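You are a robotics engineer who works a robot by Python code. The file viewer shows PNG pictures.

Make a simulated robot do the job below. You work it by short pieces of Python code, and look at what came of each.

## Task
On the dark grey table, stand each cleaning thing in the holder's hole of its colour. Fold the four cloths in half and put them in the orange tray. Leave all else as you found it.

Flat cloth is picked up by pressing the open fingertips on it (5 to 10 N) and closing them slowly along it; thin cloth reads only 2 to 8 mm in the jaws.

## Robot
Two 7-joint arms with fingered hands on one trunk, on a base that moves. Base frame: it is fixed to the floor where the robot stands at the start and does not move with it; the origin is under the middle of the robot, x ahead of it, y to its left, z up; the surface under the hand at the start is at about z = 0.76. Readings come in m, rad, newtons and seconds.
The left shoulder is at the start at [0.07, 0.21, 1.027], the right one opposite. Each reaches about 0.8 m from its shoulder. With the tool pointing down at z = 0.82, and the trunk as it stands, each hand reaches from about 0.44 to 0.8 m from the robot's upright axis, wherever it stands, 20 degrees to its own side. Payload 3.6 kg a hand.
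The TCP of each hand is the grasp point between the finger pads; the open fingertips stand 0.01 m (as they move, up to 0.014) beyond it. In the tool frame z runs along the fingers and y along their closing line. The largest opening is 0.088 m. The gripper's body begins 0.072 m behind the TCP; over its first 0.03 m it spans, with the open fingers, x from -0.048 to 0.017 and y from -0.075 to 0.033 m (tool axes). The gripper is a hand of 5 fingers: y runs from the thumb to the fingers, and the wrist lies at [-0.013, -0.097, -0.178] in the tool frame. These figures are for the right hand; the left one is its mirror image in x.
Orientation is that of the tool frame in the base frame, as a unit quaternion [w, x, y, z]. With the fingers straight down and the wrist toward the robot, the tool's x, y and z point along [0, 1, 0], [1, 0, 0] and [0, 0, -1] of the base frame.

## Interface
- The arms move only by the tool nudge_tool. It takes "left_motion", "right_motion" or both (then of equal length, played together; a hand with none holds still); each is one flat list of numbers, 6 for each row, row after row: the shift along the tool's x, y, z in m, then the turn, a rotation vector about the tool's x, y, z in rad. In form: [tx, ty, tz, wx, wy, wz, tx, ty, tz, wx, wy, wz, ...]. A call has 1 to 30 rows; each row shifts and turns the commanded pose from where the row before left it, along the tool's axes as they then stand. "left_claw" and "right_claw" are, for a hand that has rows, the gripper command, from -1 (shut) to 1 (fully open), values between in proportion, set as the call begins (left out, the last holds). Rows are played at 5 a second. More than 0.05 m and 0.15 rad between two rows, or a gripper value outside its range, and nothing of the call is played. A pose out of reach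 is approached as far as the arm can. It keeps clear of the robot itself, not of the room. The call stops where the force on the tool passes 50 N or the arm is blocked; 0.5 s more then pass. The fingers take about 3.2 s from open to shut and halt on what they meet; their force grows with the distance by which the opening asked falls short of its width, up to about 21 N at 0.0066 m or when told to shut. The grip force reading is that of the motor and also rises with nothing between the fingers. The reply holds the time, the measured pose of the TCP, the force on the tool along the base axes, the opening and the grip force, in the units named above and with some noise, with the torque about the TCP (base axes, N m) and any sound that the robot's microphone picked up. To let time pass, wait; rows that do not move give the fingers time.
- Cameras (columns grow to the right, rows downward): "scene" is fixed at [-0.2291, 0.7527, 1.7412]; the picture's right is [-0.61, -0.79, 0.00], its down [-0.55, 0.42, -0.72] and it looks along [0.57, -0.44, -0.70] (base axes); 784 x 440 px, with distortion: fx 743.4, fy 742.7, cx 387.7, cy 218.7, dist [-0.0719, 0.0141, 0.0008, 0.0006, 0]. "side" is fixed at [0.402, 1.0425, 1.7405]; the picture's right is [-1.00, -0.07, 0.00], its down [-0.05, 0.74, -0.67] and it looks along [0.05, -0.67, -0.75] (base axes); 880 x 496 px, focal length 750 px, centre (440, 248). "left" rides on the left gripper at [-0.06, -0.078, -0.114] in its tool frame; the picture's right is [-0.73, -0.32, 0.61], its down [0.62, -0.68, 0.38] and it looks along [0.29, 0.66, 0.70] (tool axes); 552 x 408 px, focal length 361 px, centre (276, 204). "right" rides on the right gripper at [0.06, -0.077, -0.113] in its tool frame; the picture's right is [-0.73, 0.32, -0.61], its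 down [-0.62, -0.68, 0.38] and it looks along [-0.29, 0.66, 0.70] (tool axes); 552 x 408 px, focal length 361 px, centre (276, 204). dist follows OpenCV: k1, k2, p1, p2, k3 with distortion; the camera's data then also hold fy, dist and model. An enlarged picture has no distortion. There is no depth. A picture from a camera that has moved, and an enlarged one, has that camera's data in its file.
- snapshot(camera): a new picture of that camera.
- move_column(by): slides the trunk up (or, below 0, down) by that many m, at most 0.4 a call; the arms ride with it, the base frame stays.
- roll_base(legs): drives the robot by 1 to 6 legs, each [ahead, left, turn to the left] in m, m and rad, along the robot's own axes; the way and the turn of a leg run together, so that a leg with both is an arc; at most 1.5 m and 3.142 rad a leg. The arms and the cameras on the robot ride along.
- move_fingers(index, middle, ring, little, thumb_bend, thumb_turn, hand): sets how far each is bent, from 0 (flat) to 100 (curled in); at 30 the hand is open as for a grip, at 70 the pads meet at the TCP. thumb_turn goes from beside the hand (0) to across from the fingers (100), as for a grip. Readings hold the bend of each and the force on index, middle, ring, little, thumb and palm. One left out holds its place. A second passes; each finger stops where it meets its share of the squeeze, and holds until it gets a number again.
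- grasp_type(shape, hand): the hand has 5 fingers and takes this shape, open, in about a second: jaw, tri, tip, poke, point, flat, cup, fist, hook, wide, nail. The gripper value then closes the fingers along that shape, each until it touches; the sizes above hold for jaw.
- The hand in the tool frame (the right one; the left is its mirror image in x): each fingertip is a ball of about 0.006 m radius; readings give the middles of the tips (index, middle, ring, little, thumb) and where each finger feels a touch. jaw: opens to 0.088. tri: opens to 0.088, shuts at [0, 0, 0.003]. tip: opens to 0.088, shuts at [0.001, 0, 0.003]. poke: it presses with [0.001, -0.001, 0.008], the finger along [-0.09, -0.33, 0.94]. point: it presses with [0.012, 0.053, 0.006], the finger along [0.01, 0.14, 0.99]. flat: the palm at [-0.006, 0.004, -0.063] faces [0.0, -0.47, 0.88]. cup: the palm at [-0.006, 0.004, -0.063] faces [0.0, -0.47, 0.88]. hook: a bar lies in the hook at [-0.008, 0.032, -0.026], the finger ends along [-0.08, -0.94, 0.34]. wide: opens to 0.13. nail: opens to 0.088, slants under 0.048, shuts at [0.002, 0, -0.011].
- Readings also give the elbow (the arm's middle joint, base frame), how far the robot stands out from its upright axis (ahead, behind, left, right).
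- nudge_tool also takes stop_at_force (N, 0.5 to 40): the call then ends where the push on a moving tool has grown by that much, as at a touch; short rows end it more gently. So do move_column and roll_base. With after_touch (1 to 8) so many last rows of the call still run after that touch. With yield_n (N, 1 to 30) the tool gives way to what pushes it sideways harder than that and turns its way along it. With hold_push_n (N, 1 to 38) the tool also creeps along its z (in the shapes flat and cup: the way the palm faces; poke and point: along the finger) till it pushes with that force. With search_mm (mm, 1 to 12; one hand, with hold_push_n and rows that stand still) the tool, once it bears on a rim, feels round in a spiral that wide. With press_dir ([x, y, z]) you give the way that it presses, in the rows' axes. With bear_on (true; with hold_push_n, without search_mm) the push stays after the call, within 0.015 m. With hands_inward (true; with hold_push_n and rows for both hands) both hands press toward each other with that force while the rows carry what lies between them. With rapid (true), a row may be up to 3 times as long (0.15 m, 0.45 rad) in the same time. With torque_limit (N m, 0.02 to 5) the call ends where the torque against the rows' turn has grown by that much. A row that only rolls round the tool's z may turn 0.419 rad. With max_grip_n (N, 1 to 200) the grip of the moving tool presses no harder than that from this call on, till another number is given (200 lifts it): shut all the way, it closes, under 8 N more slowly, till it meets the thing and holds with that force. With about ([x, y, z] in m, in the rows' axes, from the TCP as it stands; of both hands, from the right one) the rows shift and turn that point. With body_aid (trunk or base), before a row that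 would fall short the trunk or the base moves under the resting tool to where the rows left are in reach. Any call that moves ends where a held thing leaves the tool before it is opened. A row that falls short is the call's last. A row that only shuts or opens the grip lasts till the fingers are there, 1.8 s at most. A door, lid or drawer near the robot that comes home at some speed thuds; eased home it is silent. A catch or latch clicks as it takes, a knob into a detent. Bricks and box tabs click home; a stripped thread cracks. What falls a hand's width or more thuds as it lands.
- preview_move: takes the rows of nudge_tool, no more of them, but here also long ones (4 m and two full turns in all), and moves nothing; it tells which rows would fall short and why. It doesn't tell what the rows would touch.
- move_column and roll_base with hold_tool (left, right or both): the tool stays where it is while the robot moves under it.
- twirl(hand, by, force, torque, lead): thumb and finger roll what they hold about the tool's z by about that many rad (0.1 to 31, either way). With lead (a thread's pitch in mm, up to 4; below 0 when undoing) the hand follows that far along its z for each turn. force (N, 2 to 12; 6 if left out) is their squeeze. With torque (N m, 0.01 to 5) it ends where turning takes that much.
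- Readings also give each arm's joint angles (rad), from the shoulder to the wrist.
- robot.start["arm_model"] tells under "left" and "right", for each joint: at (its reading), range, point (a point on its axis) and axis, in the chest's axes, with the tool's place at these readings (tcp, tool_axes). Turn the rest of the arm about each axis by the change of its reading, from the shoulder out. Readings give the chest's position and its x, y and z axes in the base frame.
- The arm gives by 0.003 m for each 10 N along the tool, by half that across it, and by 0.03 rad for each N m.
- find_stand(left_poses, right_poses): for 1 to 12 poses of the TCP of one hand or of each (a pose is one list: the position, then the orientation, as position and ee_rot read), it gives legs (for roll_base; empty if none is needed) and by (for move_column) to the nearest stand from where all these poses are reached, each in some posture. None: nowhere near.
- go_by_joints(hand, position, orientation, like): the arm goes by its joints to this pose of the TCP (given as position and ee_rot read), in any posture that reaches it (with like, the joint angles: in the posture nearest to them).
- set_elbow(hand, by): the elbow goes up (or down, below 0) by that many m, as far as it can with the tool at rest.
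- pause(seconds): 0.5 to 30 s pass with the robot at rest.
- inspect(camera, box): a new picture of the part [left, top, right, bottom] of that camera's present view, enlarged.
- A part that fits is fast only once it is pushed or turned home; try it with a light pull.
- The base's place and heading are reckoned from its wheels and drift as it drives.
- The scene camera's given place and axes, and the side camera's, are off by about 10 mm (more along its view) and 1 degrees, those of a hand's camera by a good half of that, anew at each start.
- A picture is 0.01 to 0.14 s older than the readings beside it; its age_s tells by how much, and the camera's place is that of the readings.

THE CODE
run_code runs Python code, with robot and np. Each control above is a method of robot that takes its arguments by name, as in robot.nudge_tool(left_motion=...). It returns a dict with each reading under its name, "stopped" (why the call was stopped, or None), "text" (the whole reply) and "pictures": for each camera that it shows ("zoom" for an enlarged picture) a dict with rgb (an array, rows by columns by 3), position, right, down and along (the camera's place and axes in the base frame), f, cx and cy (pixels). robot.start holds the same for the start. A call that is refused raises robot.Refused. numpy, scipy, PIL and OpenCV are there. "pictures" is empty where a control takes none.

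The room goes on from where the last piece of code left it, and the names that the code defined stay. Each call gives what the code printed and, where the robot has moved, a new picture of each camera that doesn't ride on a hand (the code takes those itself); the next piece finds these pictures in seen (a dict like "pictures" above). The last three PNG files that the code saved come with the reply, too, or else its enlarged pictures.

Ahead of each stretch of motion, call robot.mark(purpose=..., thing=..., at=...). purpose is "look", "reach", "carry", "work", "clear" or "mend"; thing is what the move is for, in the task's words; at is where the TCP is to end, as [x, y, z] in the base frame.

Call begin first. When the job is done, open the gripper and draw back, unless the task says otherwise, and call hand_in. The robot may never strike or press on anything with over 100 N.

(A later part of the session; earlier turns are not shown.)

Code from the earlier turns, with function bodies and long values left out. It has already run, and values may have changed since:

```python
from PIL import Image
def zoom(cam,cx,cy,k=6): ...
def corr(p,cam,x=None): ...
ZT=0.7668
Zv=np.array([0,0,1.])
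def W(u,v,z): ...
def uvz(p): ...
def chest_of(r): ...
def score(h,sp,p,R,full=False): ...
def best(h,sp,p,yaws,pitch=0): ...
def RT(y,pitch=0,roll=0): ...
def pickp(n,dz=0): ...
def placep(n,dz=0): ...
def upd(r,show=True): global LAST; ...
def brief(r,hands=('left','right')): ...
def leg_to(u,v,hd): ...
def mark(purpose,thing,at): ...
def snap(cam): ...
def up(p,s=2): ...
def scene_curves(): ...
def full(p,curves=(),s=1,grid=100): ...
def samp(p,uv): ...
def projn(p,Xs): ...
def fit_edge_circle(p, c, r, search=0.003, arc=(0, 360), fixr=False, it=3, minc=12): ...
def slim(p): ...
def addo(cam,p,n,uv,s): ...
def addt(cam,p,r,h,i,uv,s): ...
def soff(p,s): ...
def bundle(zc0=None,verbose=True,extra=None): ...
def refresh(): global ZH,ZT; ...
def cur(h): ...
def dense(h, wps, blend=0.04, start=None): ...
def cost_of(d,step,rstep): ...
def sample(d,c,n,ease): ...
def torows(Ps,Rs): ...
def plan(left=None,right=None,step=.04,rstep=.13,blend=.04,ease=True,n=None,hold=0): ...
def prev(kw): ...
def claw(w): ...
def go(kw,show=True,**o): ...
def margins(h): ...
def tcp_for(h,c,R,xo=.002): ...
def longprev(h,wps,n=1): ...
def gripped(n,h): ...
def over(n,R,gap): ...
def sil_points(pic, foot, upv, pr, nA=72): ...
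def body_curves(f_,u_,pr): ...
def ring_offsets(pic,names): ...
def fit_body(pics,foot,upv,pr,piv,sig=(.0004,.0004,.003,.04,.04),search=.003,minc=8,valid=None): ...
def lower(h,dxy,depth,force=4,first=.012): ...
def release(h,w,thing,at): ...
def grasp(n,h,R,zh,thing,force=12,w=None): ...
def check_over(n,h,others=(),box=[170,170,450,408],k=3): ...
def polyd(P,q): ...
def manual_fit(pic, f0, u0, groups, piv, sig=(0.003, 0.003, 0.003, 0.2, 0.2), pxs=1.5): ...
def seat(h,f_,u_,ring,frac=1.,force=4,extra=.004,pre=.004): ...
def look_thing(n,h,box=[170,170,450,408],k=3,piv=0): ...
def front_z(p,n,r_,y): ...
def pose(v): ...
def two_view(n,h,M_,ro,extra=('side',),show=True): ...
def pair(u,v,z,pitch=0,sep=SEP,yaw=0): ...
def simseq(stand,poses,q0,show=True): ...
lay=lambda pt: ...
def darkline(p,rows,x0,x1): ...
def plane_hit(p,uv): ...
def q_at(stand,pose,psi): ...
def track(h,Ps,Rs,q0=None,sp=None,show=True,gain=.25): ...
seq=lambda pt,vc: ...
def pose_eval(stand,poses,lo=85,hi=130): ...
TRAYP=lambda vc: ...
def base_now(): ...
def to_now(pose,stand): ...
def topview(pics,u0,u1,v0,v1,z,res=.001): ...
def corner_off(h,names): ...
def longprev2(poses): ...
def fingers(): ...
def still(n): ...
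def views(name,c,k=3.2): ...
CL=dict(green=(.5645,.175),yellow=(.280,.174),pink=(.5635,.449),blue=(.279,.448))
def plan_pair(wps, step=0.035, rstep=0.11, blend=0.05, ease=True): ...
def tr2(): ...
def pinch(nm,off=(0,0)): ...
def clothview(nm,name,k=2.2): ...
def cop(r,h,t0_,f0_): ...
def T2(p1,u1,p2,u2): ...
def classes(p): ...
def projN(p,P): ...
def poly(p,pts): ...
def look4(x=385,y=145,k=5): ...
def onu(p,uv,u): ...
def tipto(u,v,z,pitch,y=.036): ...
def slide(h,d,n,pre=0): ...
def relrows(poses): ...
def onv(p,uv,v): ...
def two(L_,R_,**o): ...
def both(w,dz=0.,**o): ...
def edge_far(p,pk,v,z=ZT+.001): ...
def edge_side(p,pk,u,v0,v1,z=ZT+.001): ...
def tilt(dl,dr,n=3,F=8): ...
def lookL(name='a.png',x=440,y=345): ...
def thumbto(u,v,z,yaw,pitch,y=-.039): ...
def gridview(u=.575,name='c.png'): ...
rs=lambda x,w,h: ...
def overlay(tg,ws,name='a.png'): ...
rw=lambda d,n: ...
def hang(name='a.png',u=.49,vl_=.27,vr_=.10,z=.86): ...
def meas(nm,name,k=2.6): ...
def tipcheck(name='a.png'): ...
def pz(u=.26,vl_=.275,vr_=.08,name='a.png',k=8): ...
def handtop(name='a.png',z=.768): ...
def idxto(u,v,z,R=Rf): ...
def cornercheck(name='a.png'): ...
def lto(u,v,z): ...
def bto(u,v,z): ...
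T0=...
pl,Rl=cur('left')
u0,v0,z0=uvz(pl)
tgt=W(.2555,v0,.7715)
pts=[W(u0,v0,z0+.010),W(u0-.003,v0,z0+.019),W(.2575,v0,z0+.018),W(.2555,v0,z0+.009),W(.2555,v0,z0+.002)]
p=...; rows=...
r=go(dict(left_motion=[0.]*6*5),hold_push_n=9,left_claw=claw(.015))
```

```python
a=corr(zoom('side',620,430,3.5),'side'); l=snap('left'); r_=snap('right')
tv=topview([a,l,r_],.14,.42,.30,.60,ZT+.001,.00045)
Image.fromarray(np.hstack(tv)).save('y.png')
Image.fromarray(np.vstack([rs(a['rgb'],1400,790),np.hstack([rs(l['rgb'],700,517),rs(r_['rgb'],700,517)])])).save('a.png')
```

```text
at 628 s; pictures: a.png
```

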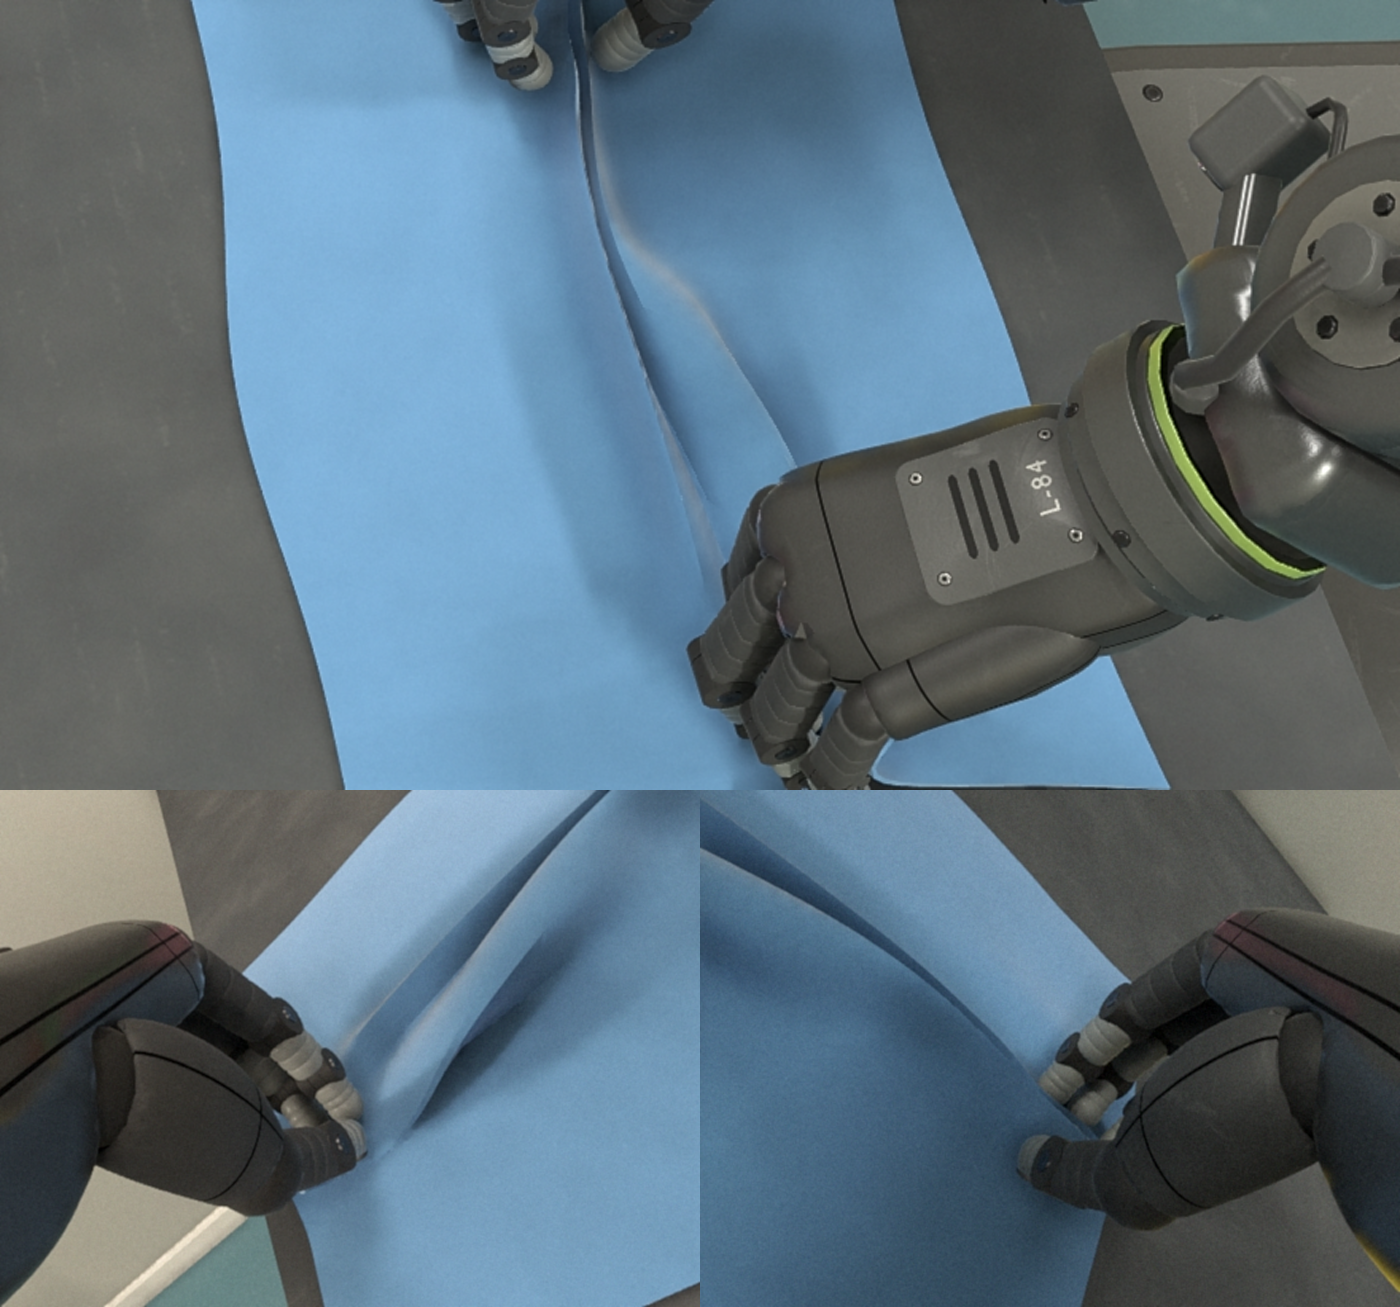

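View /tmp/y.png

```text
The path /tmp/y.png does not exist. Please provide a valid path.
```

```python
import os; print(os.getcwd())
Image.fromarray(np.hstack(tv)).save('y2.png')
```

```text
/workdir/runs/start0
at 628 s; pictures: none, as the robot has not moved
```

View /workdir/runs/start0/y2.png

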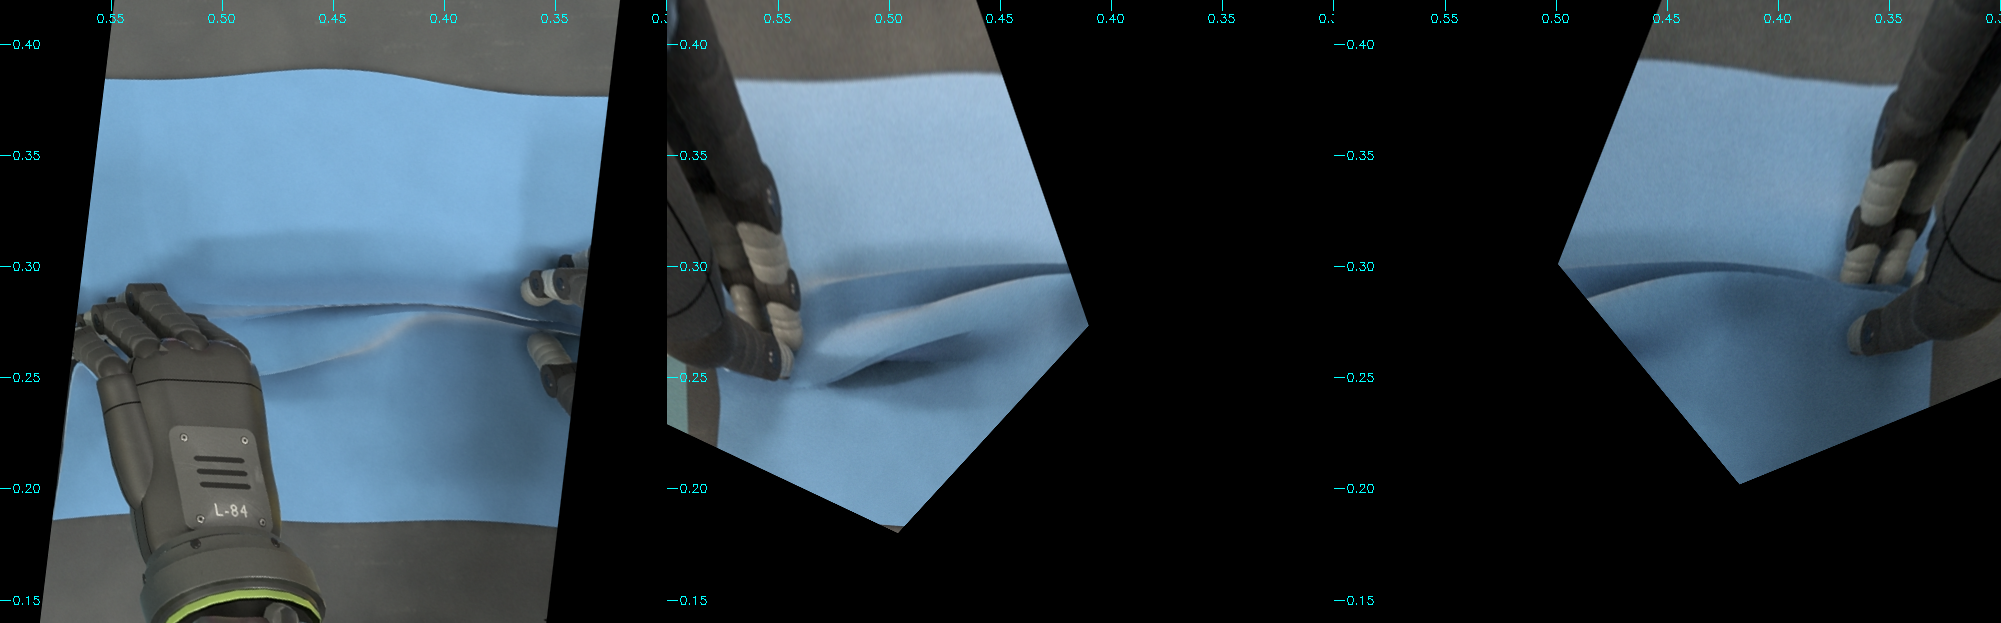

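```python
pl,Rl=cur('left'); u0,v0,z0=uvz(pl)
mark('mend','blue cloth',W(.272,v0-.004,.805))
r=go(dict(left_motion=[float(x) for k in(.008,.012) for x in list(Rl.T@(Zv*k))+[0,0,0]]))
r=go(plan(left=[(W(.272,v0-.004,.805),RT(0,.5))],n=3,ease=False,hold=3),left_claw=claw(.06))
def lv(name='a.png'):
    a=corr(zoom('side',620,430,3.5),'side'); l=zoom('left',300,250,1.4); l0=snap('left')
    tv=topview([a,l0],.14,.42,.33,.60,ZT+.001,.00034)
    Image.fromarray(np.vstack([np.hstack(tv),np.hstack([rs(zoom('side',650,465,7)['rgb'],tv[0].shape[1],587),rs(l['rgb'],tv[0].shape[1],587)])])).save(name)
lv()
```

```text
t 629.8 stopped: stopped in row 2 (left hand): the held thing left the tool; the commanded pose is now the measured one
  > left joints allow a turn about the tool's z of: [0.698, -1.745]
  > stopped in row 2 (left hand): the held thing left the tool; the commanded pose is now the measured one
  left uvz [0.256  0.5459 0.7859] yaw -1.6 tilt 0.5 F [0.5, 0.3, 0.2] w 0.0155 g 0.1 q [1.33, 1.17, -2.1, 2.02, 0.25, -0.82, 1.63] elb [0.029 0.756 1.142]
t 631.1 stopped: None
  > left joints allow a turn about the tool's z of: [0.698, -1.745]
  left uvz [0.2714 0.5411 0.8054] yaw -0.1 tilt 0.4 F [0.3, 0.5, 0.6] w 0.0586 g 0.0 q [1.38, 1.16, -2.08, 2.02, 0.35, -0.85, 1.58] elb [0.035 0.753 1.149]
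at 631 s; pictures: scene, side, a.png
```

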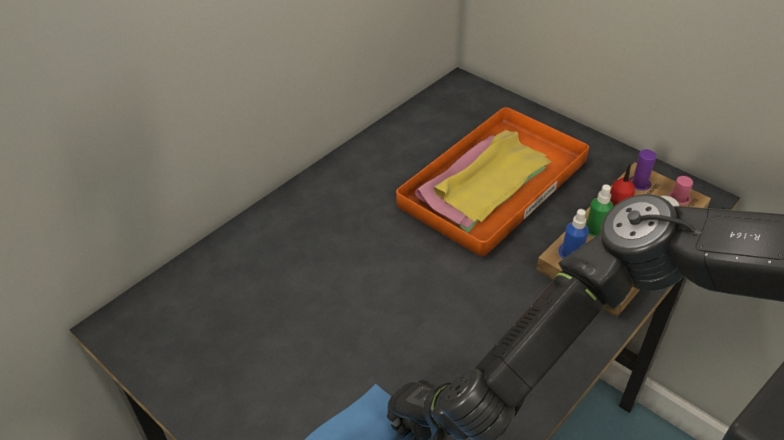

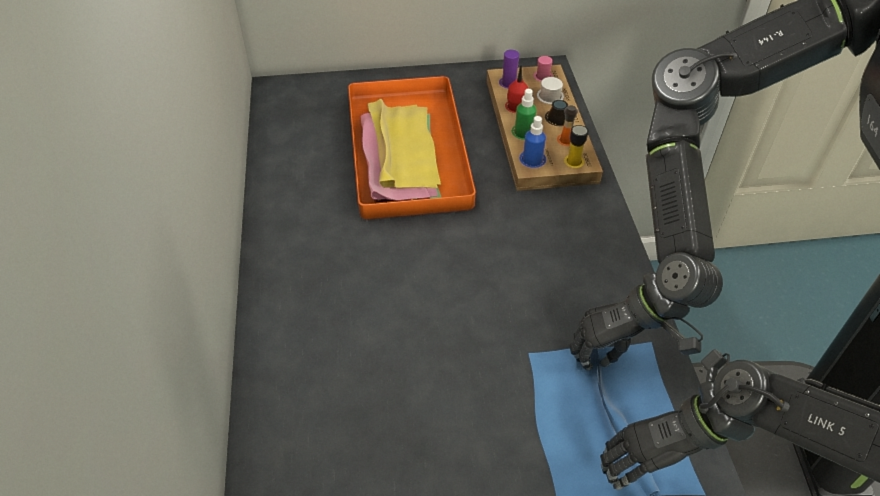

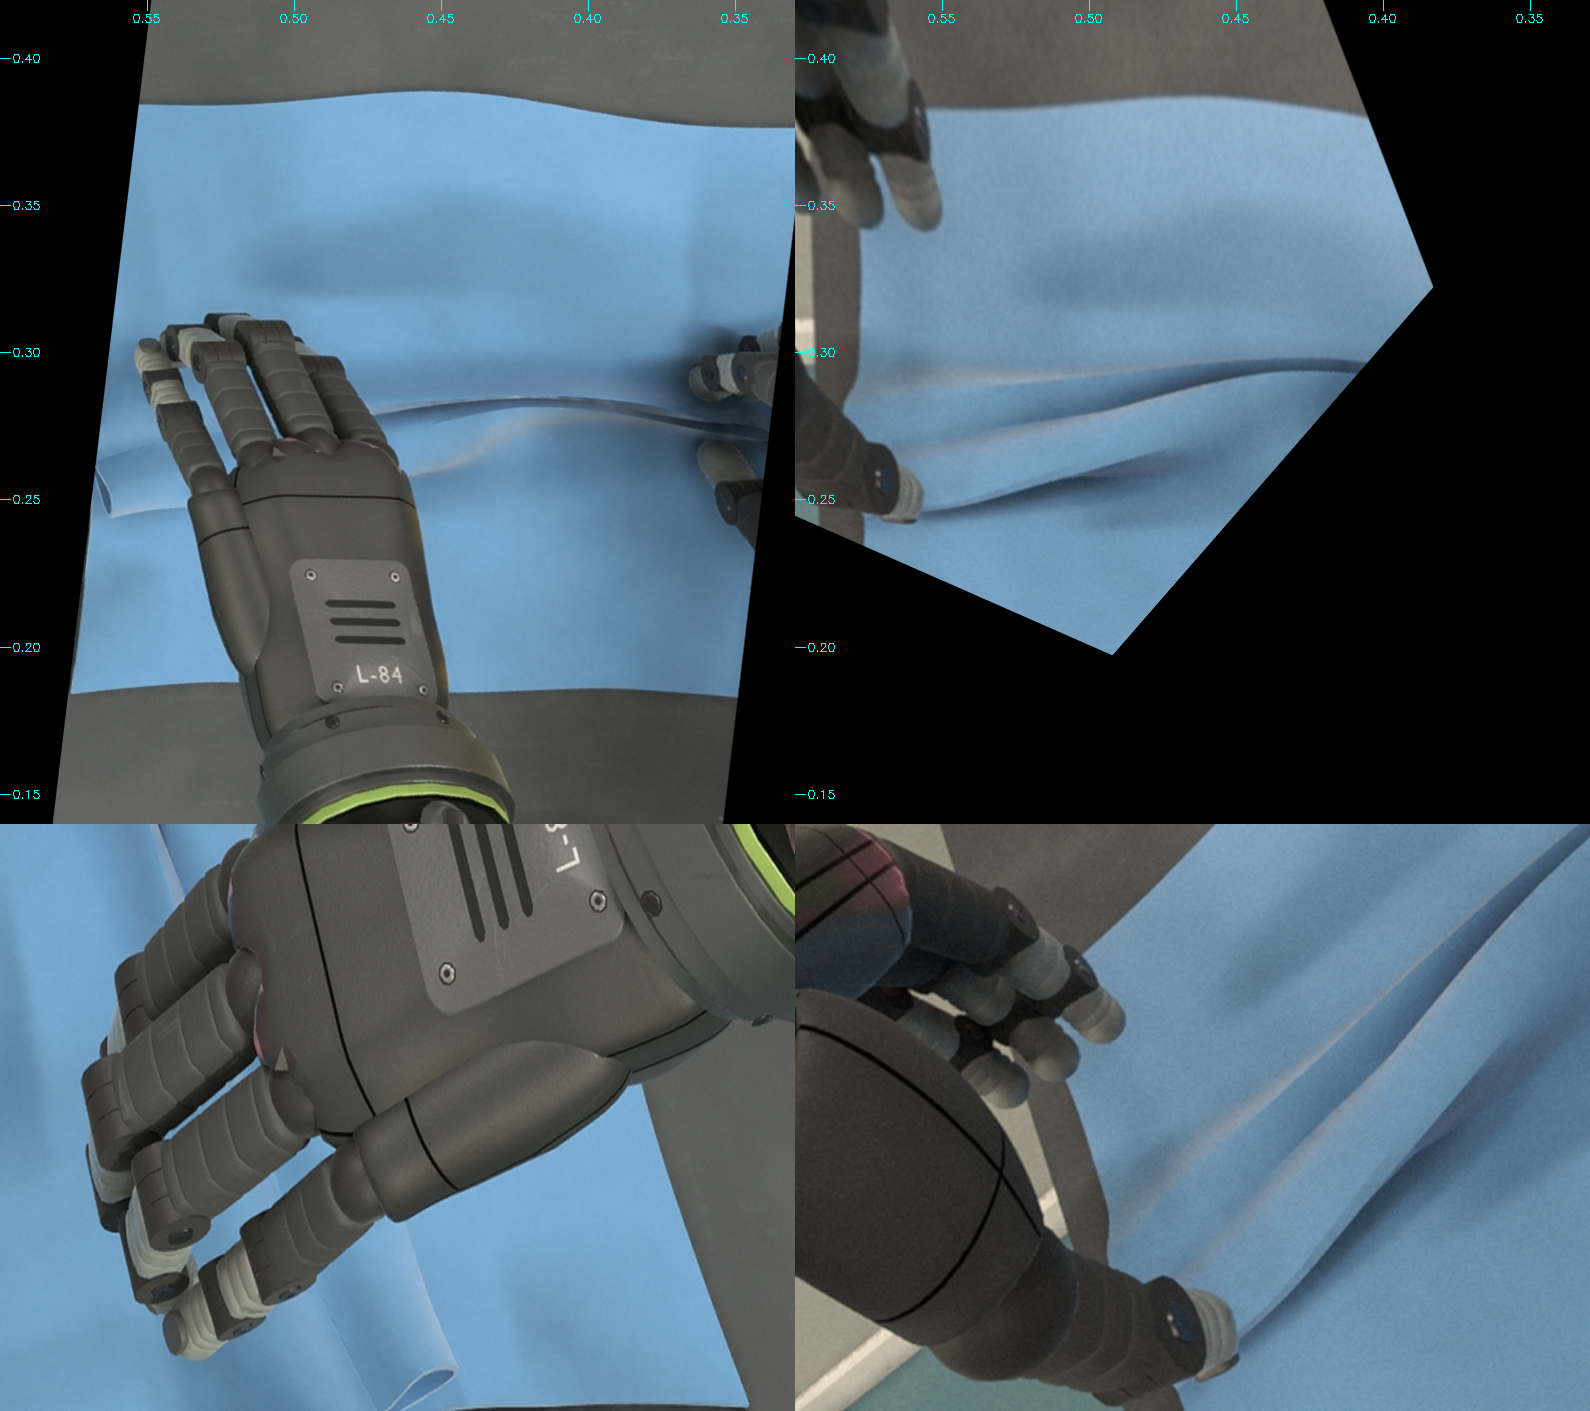

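```python
mark('mend','blue cloth',W(.2585,.543,.771))
r=go(plan(left=[(W(.259,.543,.79),RT(0,.5)),(W(.2585,.543,.772),RT(0,.5))],n=5,ease=False,blend=.01),left_claw=claw(.039))
r=go(dict(left_motion=[0.]*18),hold_push_n=9)
cop(r,'left',*T0['left']); cop(r,'right',*T0['right']); fingers()
pz(.26,.545,.363,'a.png',7)
```

```text
t 632.6 stopped: None
  > left joints allow a turn about the tool's z of: [0.698, -1.745]
  left uvz [0.2588 0.543  0.7724] yaw -0.1 tilt 0.8 F [-0.2, 0.9, 1.0] w 0.0389 g 0.1 q [1.27, 1.13, -2.06, 1.98, 0.22, -0.83, 1.68] elb [0.036 0.749 1.132]
t 633.8 stopped: None
  > left joints allow a turn about the tool's z of: [0.698, -1.745]
  left uvz [0.2589 0.5426 0.7706] yaw -0.1 tilt 0.6 F [-0.1, 0.9, 8.5] w 0.0393 g 0.0 q [1.26, 1.13, -2.06, 1.97, 0.22, -0.83, 1.68] elb [0.037 0.748 1.131]
left force [-0.1  0.5  8. ] torque [-0.02  0.15  0.  ] centre of pressure along u -0.018
right force [-1.  -0.4  1.2] torque [ 0.03 -0.12 -0.02] centre of pressure along u 0.106
  left tips [[-0.0048, 0.0247, 0.003], [0.0086, 0.0256, 0.0032], [0.0228, 0.0269, 0.001], [-0.0003, -0.0261, 0.0022]] f [0.1, 0.0, 0.1, 0.0, 0.0, 0.0]
  right tips [[0.0047, 0.0117, 0.0033], [-0.0092, 0.0134, 0.0031], [-0.023, 0.0062, 0.0002], [-0.0001, -0.0127, 0.0022]] f [0.0, 0.0, 0.0, 0.0, 0.0, 0.1]
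at 634 s; pictures: scene, side, a.png
```

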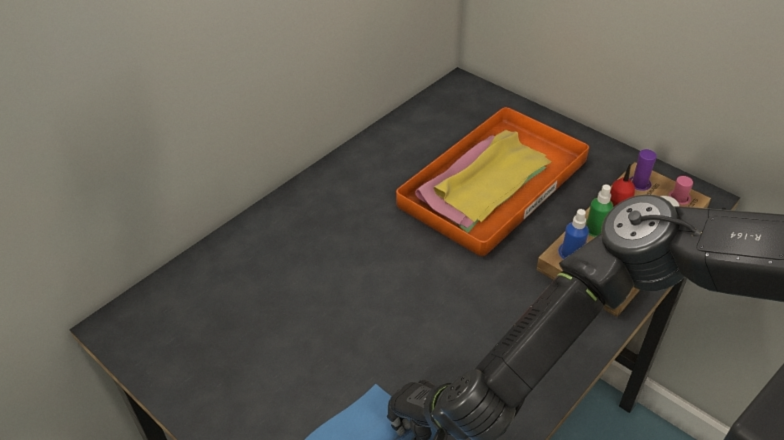

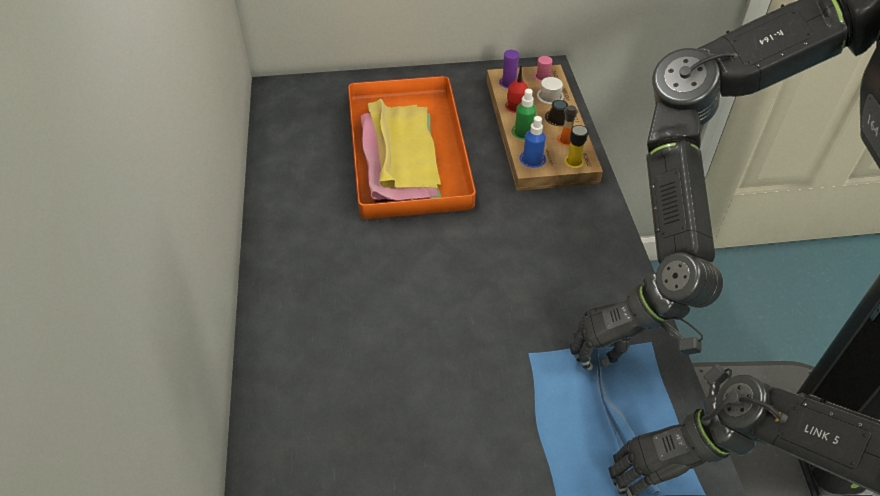

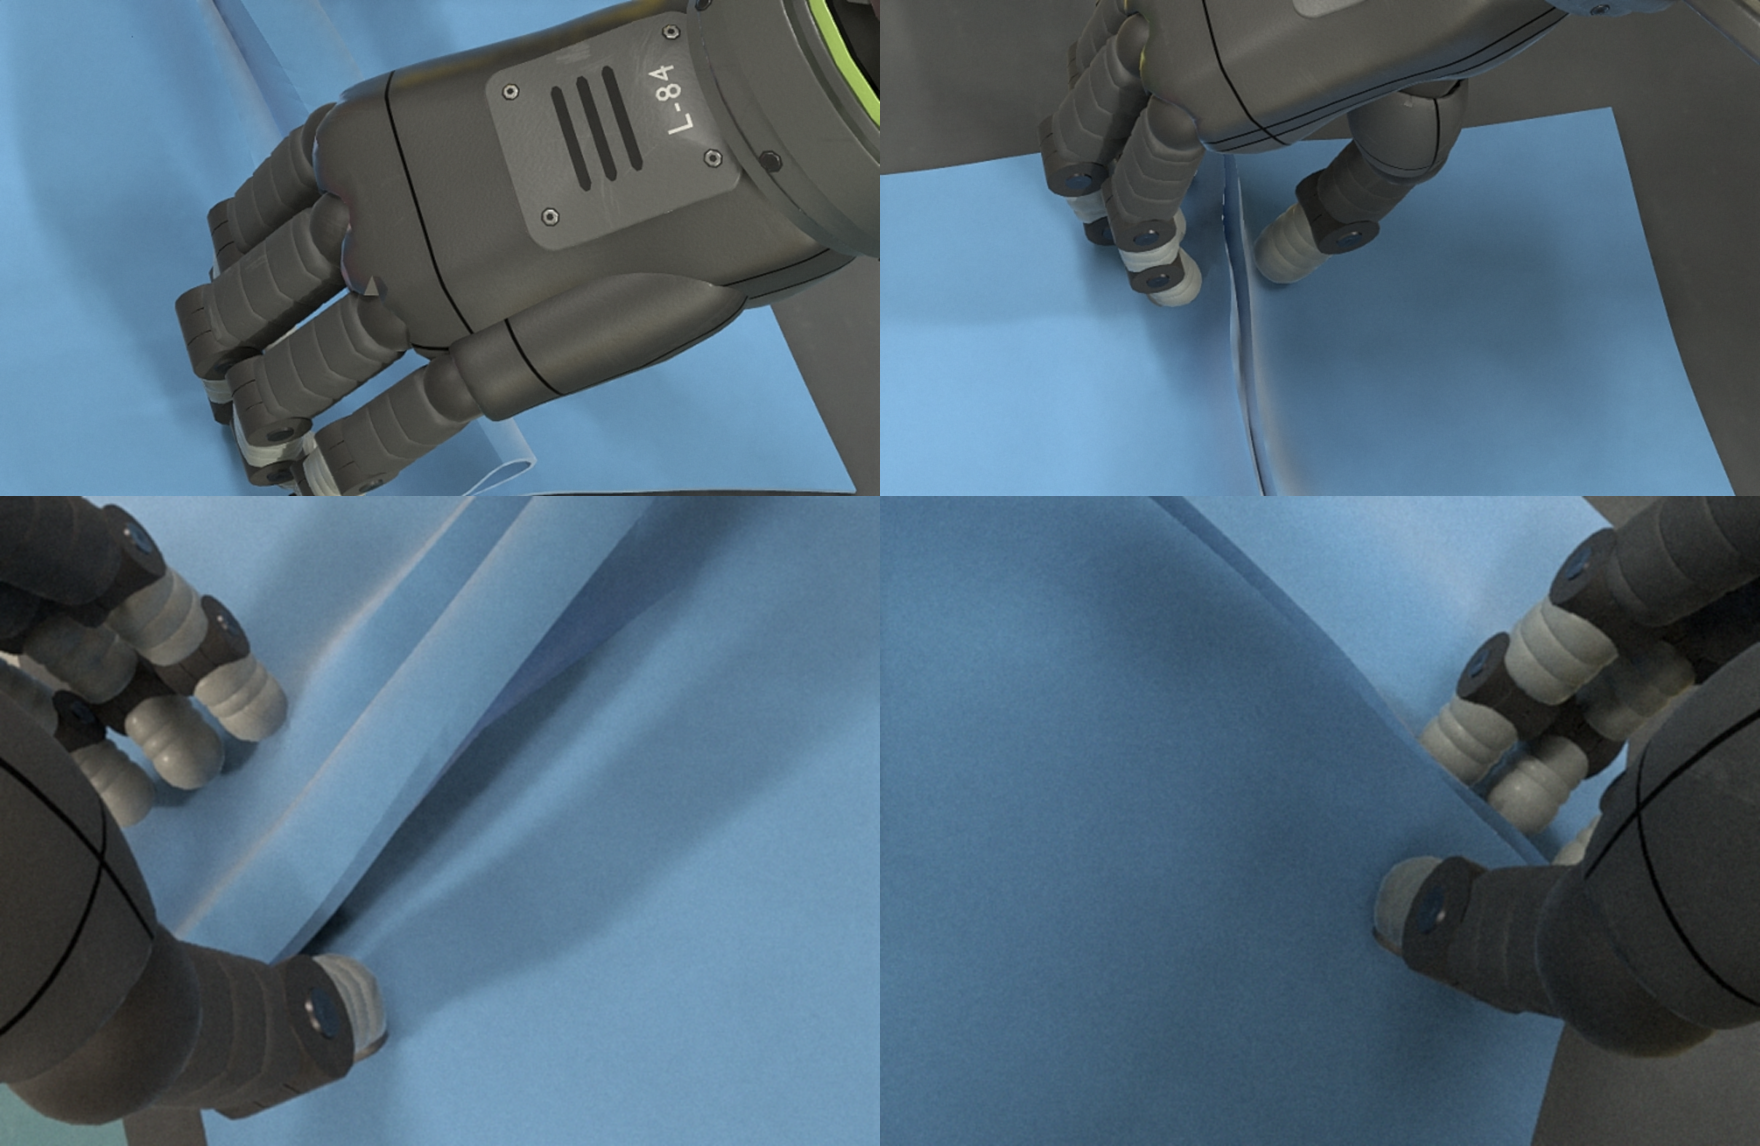

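```python
mark('mend','blue cloth',cur('left')[0])
tilt(0,-.3,2,8)
rr=[0,0,0,0,0,0]*1+[0,0,0,np.radians(.15),0,0]*4+[0.]*6*6
r=go(dict(left_motion=[0.]*6*11,right_motion=rr),hold_push_n=8,left_claw=1,right_claw=claw(.072))
cop(r,'left',*T0['left']); cop(r,'right',*T0['right']); fingers()
def lv2(name='a.png'):
    a=corr(zoom('side',620,420,2.9),'side'); l=zoom('left',300,250,1.4); r_=zoom('right',250,250,1.4)
    tv=topview([a,snap('left'),snap('right')],.125,.43,.30,.60,ZT+.001,.0005)
    Image.fromarray(np.vstack([np.hstack(tv),np.hstack([rs(l['rgb'],900,665),rs(r_['rgb'],3*tv[0].shape[1]-900,665)])])).save(name)
lv2()
```

```text
t 634.8 stopped: None
  > left joints allow a turn about the tool's z of: [0.698, -1.745]
  > right joints allow a turn about the tool's z of: [0.698, -1.222]
  left uvz [0.2587 0.5426 0.7709] yaw -0.1 tilt 0.9 F [0.3, 1.2, 9.7] w 0.0385 g 0.0 q [1.26, 1.13, -2.06, 1.97, 0.22, -0.83, 1.68] elb [0.037 0.748 1.13 ]
  right uvz [0.2765 0.3635 0.7703] yaw -1.6 tilt 1.7 F [-0.3, -0.5, 6.7] w 0.015 g 0.8 q [1.18, -0.03, -1.93, 1.39, -2.64, 1.23, -1.36] elb [0.122 0.091 1.066]
left force [0.4 0.7 9.2] torque [ 0.    0.12 -0.03] centre of pressure along u -0.014
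right force [-0.8 -0.5  5.7] torque [ 0.04 -0.06 -0.02] centre of pressure along u 0.012
t 638.3 stopped: None
  > left joints allow a turn about the tool's z of: [0.873, -1.745]
  > right joints allow a turn about the tool's z of: [0.698, -1.047]
  left uvz [0.2592 0.5431 0.7696] yaw -0.1 tilt 1.1 F [0.4, 1.4, 9.1] w 0.0829 g 0.1 q [1.25, 1.12, -2.06, 1.96, 0.2, -0.83, 1.69] elb [0.037 0.748 1.129]
  right uvz [0.2761 0.364  0.7695] yaw -1.6 tilt 0.9 F [-0.1, 0.6, 8.5] w 0.0699 g 0.0 q [1.18, -0.04, -1.93, 1.38, -2.62, 1.22, -1.37] elb [0.122 0.092 1.066]
left force [0.5 0.9 8.6] torque [-0.03 -0.11 -0.03] centre of pressure along u 0.012
right force [-0.4  0.5  7.5] torque [-0.01  0.   -0.02] centre of pressure along u 0.000
  left tips [[-0.0053, 0.0502, 0.0018], [0.0087, 0.0487, 0.0028], [0.0229, 0.0499, 0.0003], [-0.0001, -0.0499, 0.0024]] f [0.0, 0.0, 0.1, 0.1, 0.0, 0.0]
  right tips [[0.0055, 0.0409, 0.0034], [-0.0088, 0.0399, 0.0028], [-0.0234, 0.0358, 0.0], [0.0004, -0.0442, 0.0017]] f [0.1, 0.0, 0.1, 0.1, 0.0, 0.1]
at 638 s; pictures: scene, side, a.png
```

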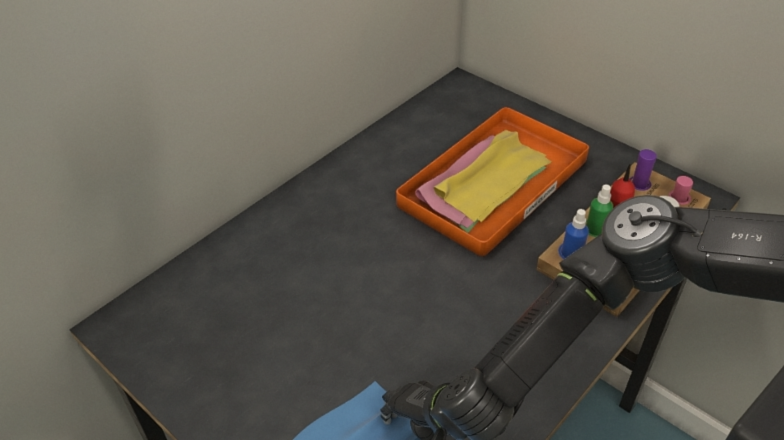

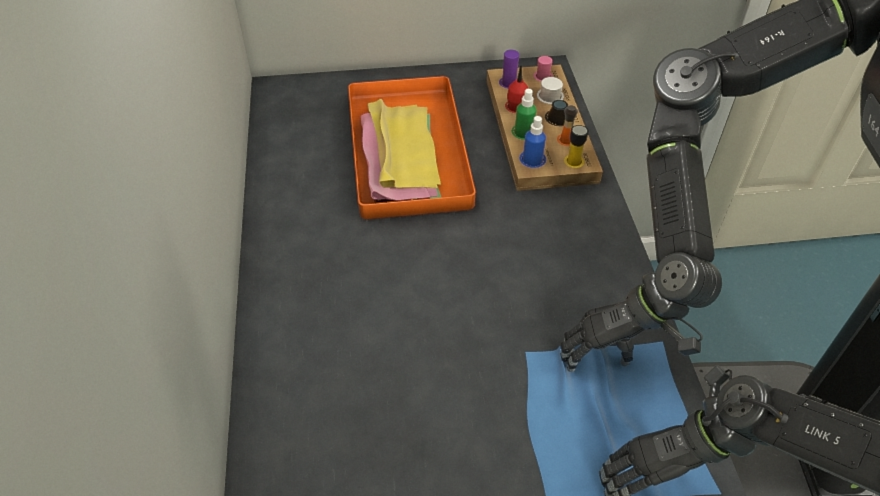

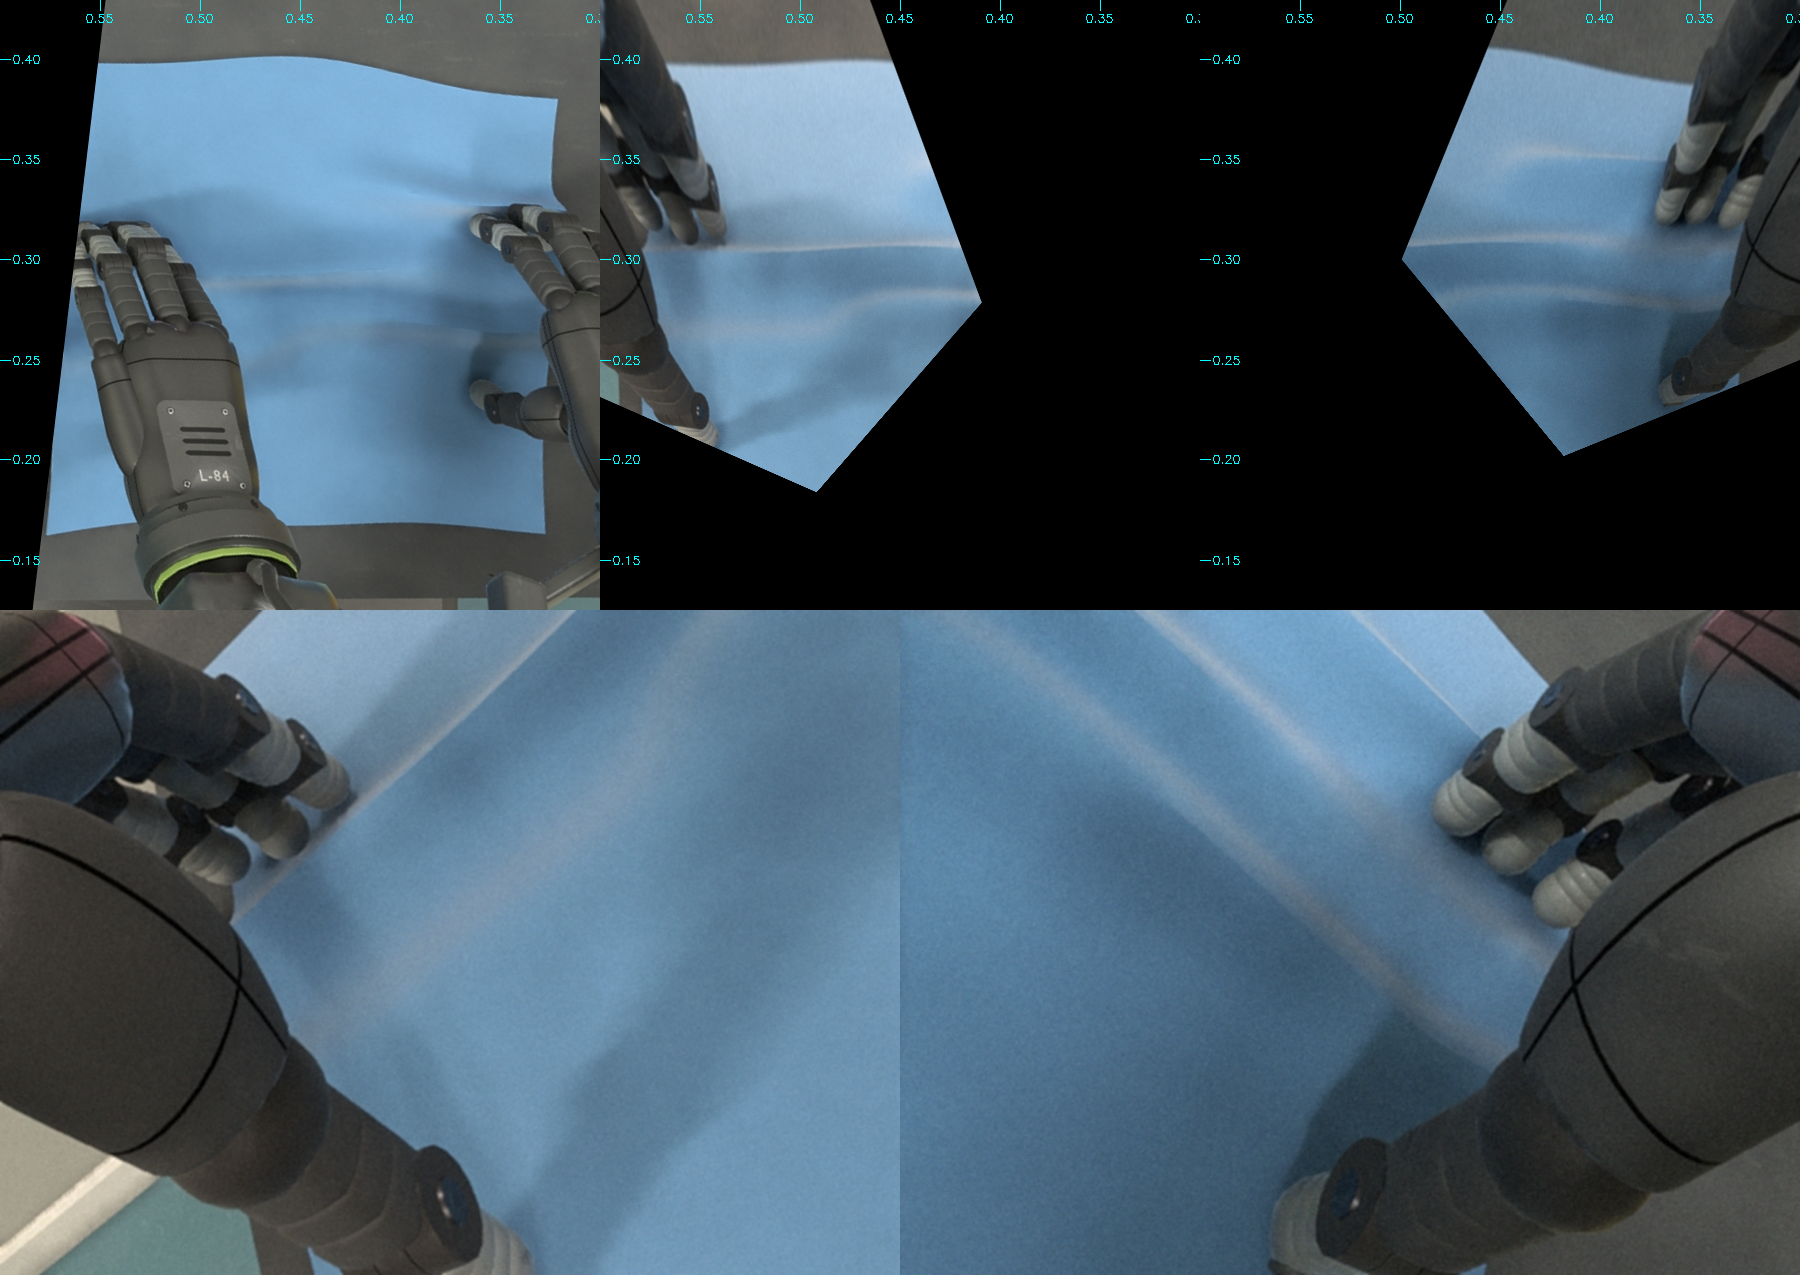

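```python
mark('reach','blue cloth',W(.278,.453,.79))
(ul,vl,zl),(ur,vr,zr)=[uvz(cur(h)[0]) for h in('left','right')]
kw=plan(left=[(W(ul,vl,zl+.02),RT(0,.8))],right=[(W(ur,vr,zr+.02),RT(0,.8))],n=2,ease=False)
r=go(kw,show=False)
kw=plan(left=[(W(.277,.543,.789),RT(0,.6))],right=[(W(.279,.363,.789),RT(0,.8))],n=5,ease=False,hold=4)
r=go(kw,left_claw=claw(.034),right_claw=claw(.034))
lv2()
a=corr(zoom('side',608,370,7),'side'); b=corr(zoom('side',630,455,7),'side')
tv=topview([a],.20,.36,.31,.43,ZT+.001,.0002)+topview([b],.20,.36,.45,.57,ZT+.001,.0002)
Image.fromarray(np.hstack(tv[::-1])).save('b.png'); fingers()
```

```text
t 641.2 stopped: None
  > left joints allow a turn about the tool's z of: [0.698, -1.92]
  > right joints allow a turn about the tool's z of: [0.873, -1.047]
  left uvz [0.2769 0.5436 0.7892] yaw -0.1 tilt 0.5 F [-0.3, 0.3, 0.4] w 0.0331 g 0.1 q [1.31, 1.13, -2.04, 1.96, 0.32, -0.82, 1.59] elb [0.038 0.749 1.138]
  right uvz [0.2791 0.3628 0.7886] yaw 0.0 tilt 0.7 F [-0.6, -0.4, 0.6] w 0.0335 g 0.0 q [1.25, -0.02, -1.94, 1.44, -2.57, 1.23, -1.38] elb [0.13  0.085 1.084]
  left tips [[-0.005, 0.0234, 0.003], [0.009, 0.0225, 0.0032], [0.0229, 0.0237, 0.0014], [0.0003, -0.0238, 0.0022]] f [0.0, 0.0, 0.1, 0.0, 0.0, 0.0]
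  right tips [[0.005, 0.0232, 0.0031], [-0.0086, 0.023, 0.0031], [-0.0234, 0.0235, 0.0], [0.0002, -0.0246, 0.003]] f [0.1, 0.0, 0.1, 0.1, 0.1, 0.0]
at 641 s; pictures: scene, side, a.png, b.png
```

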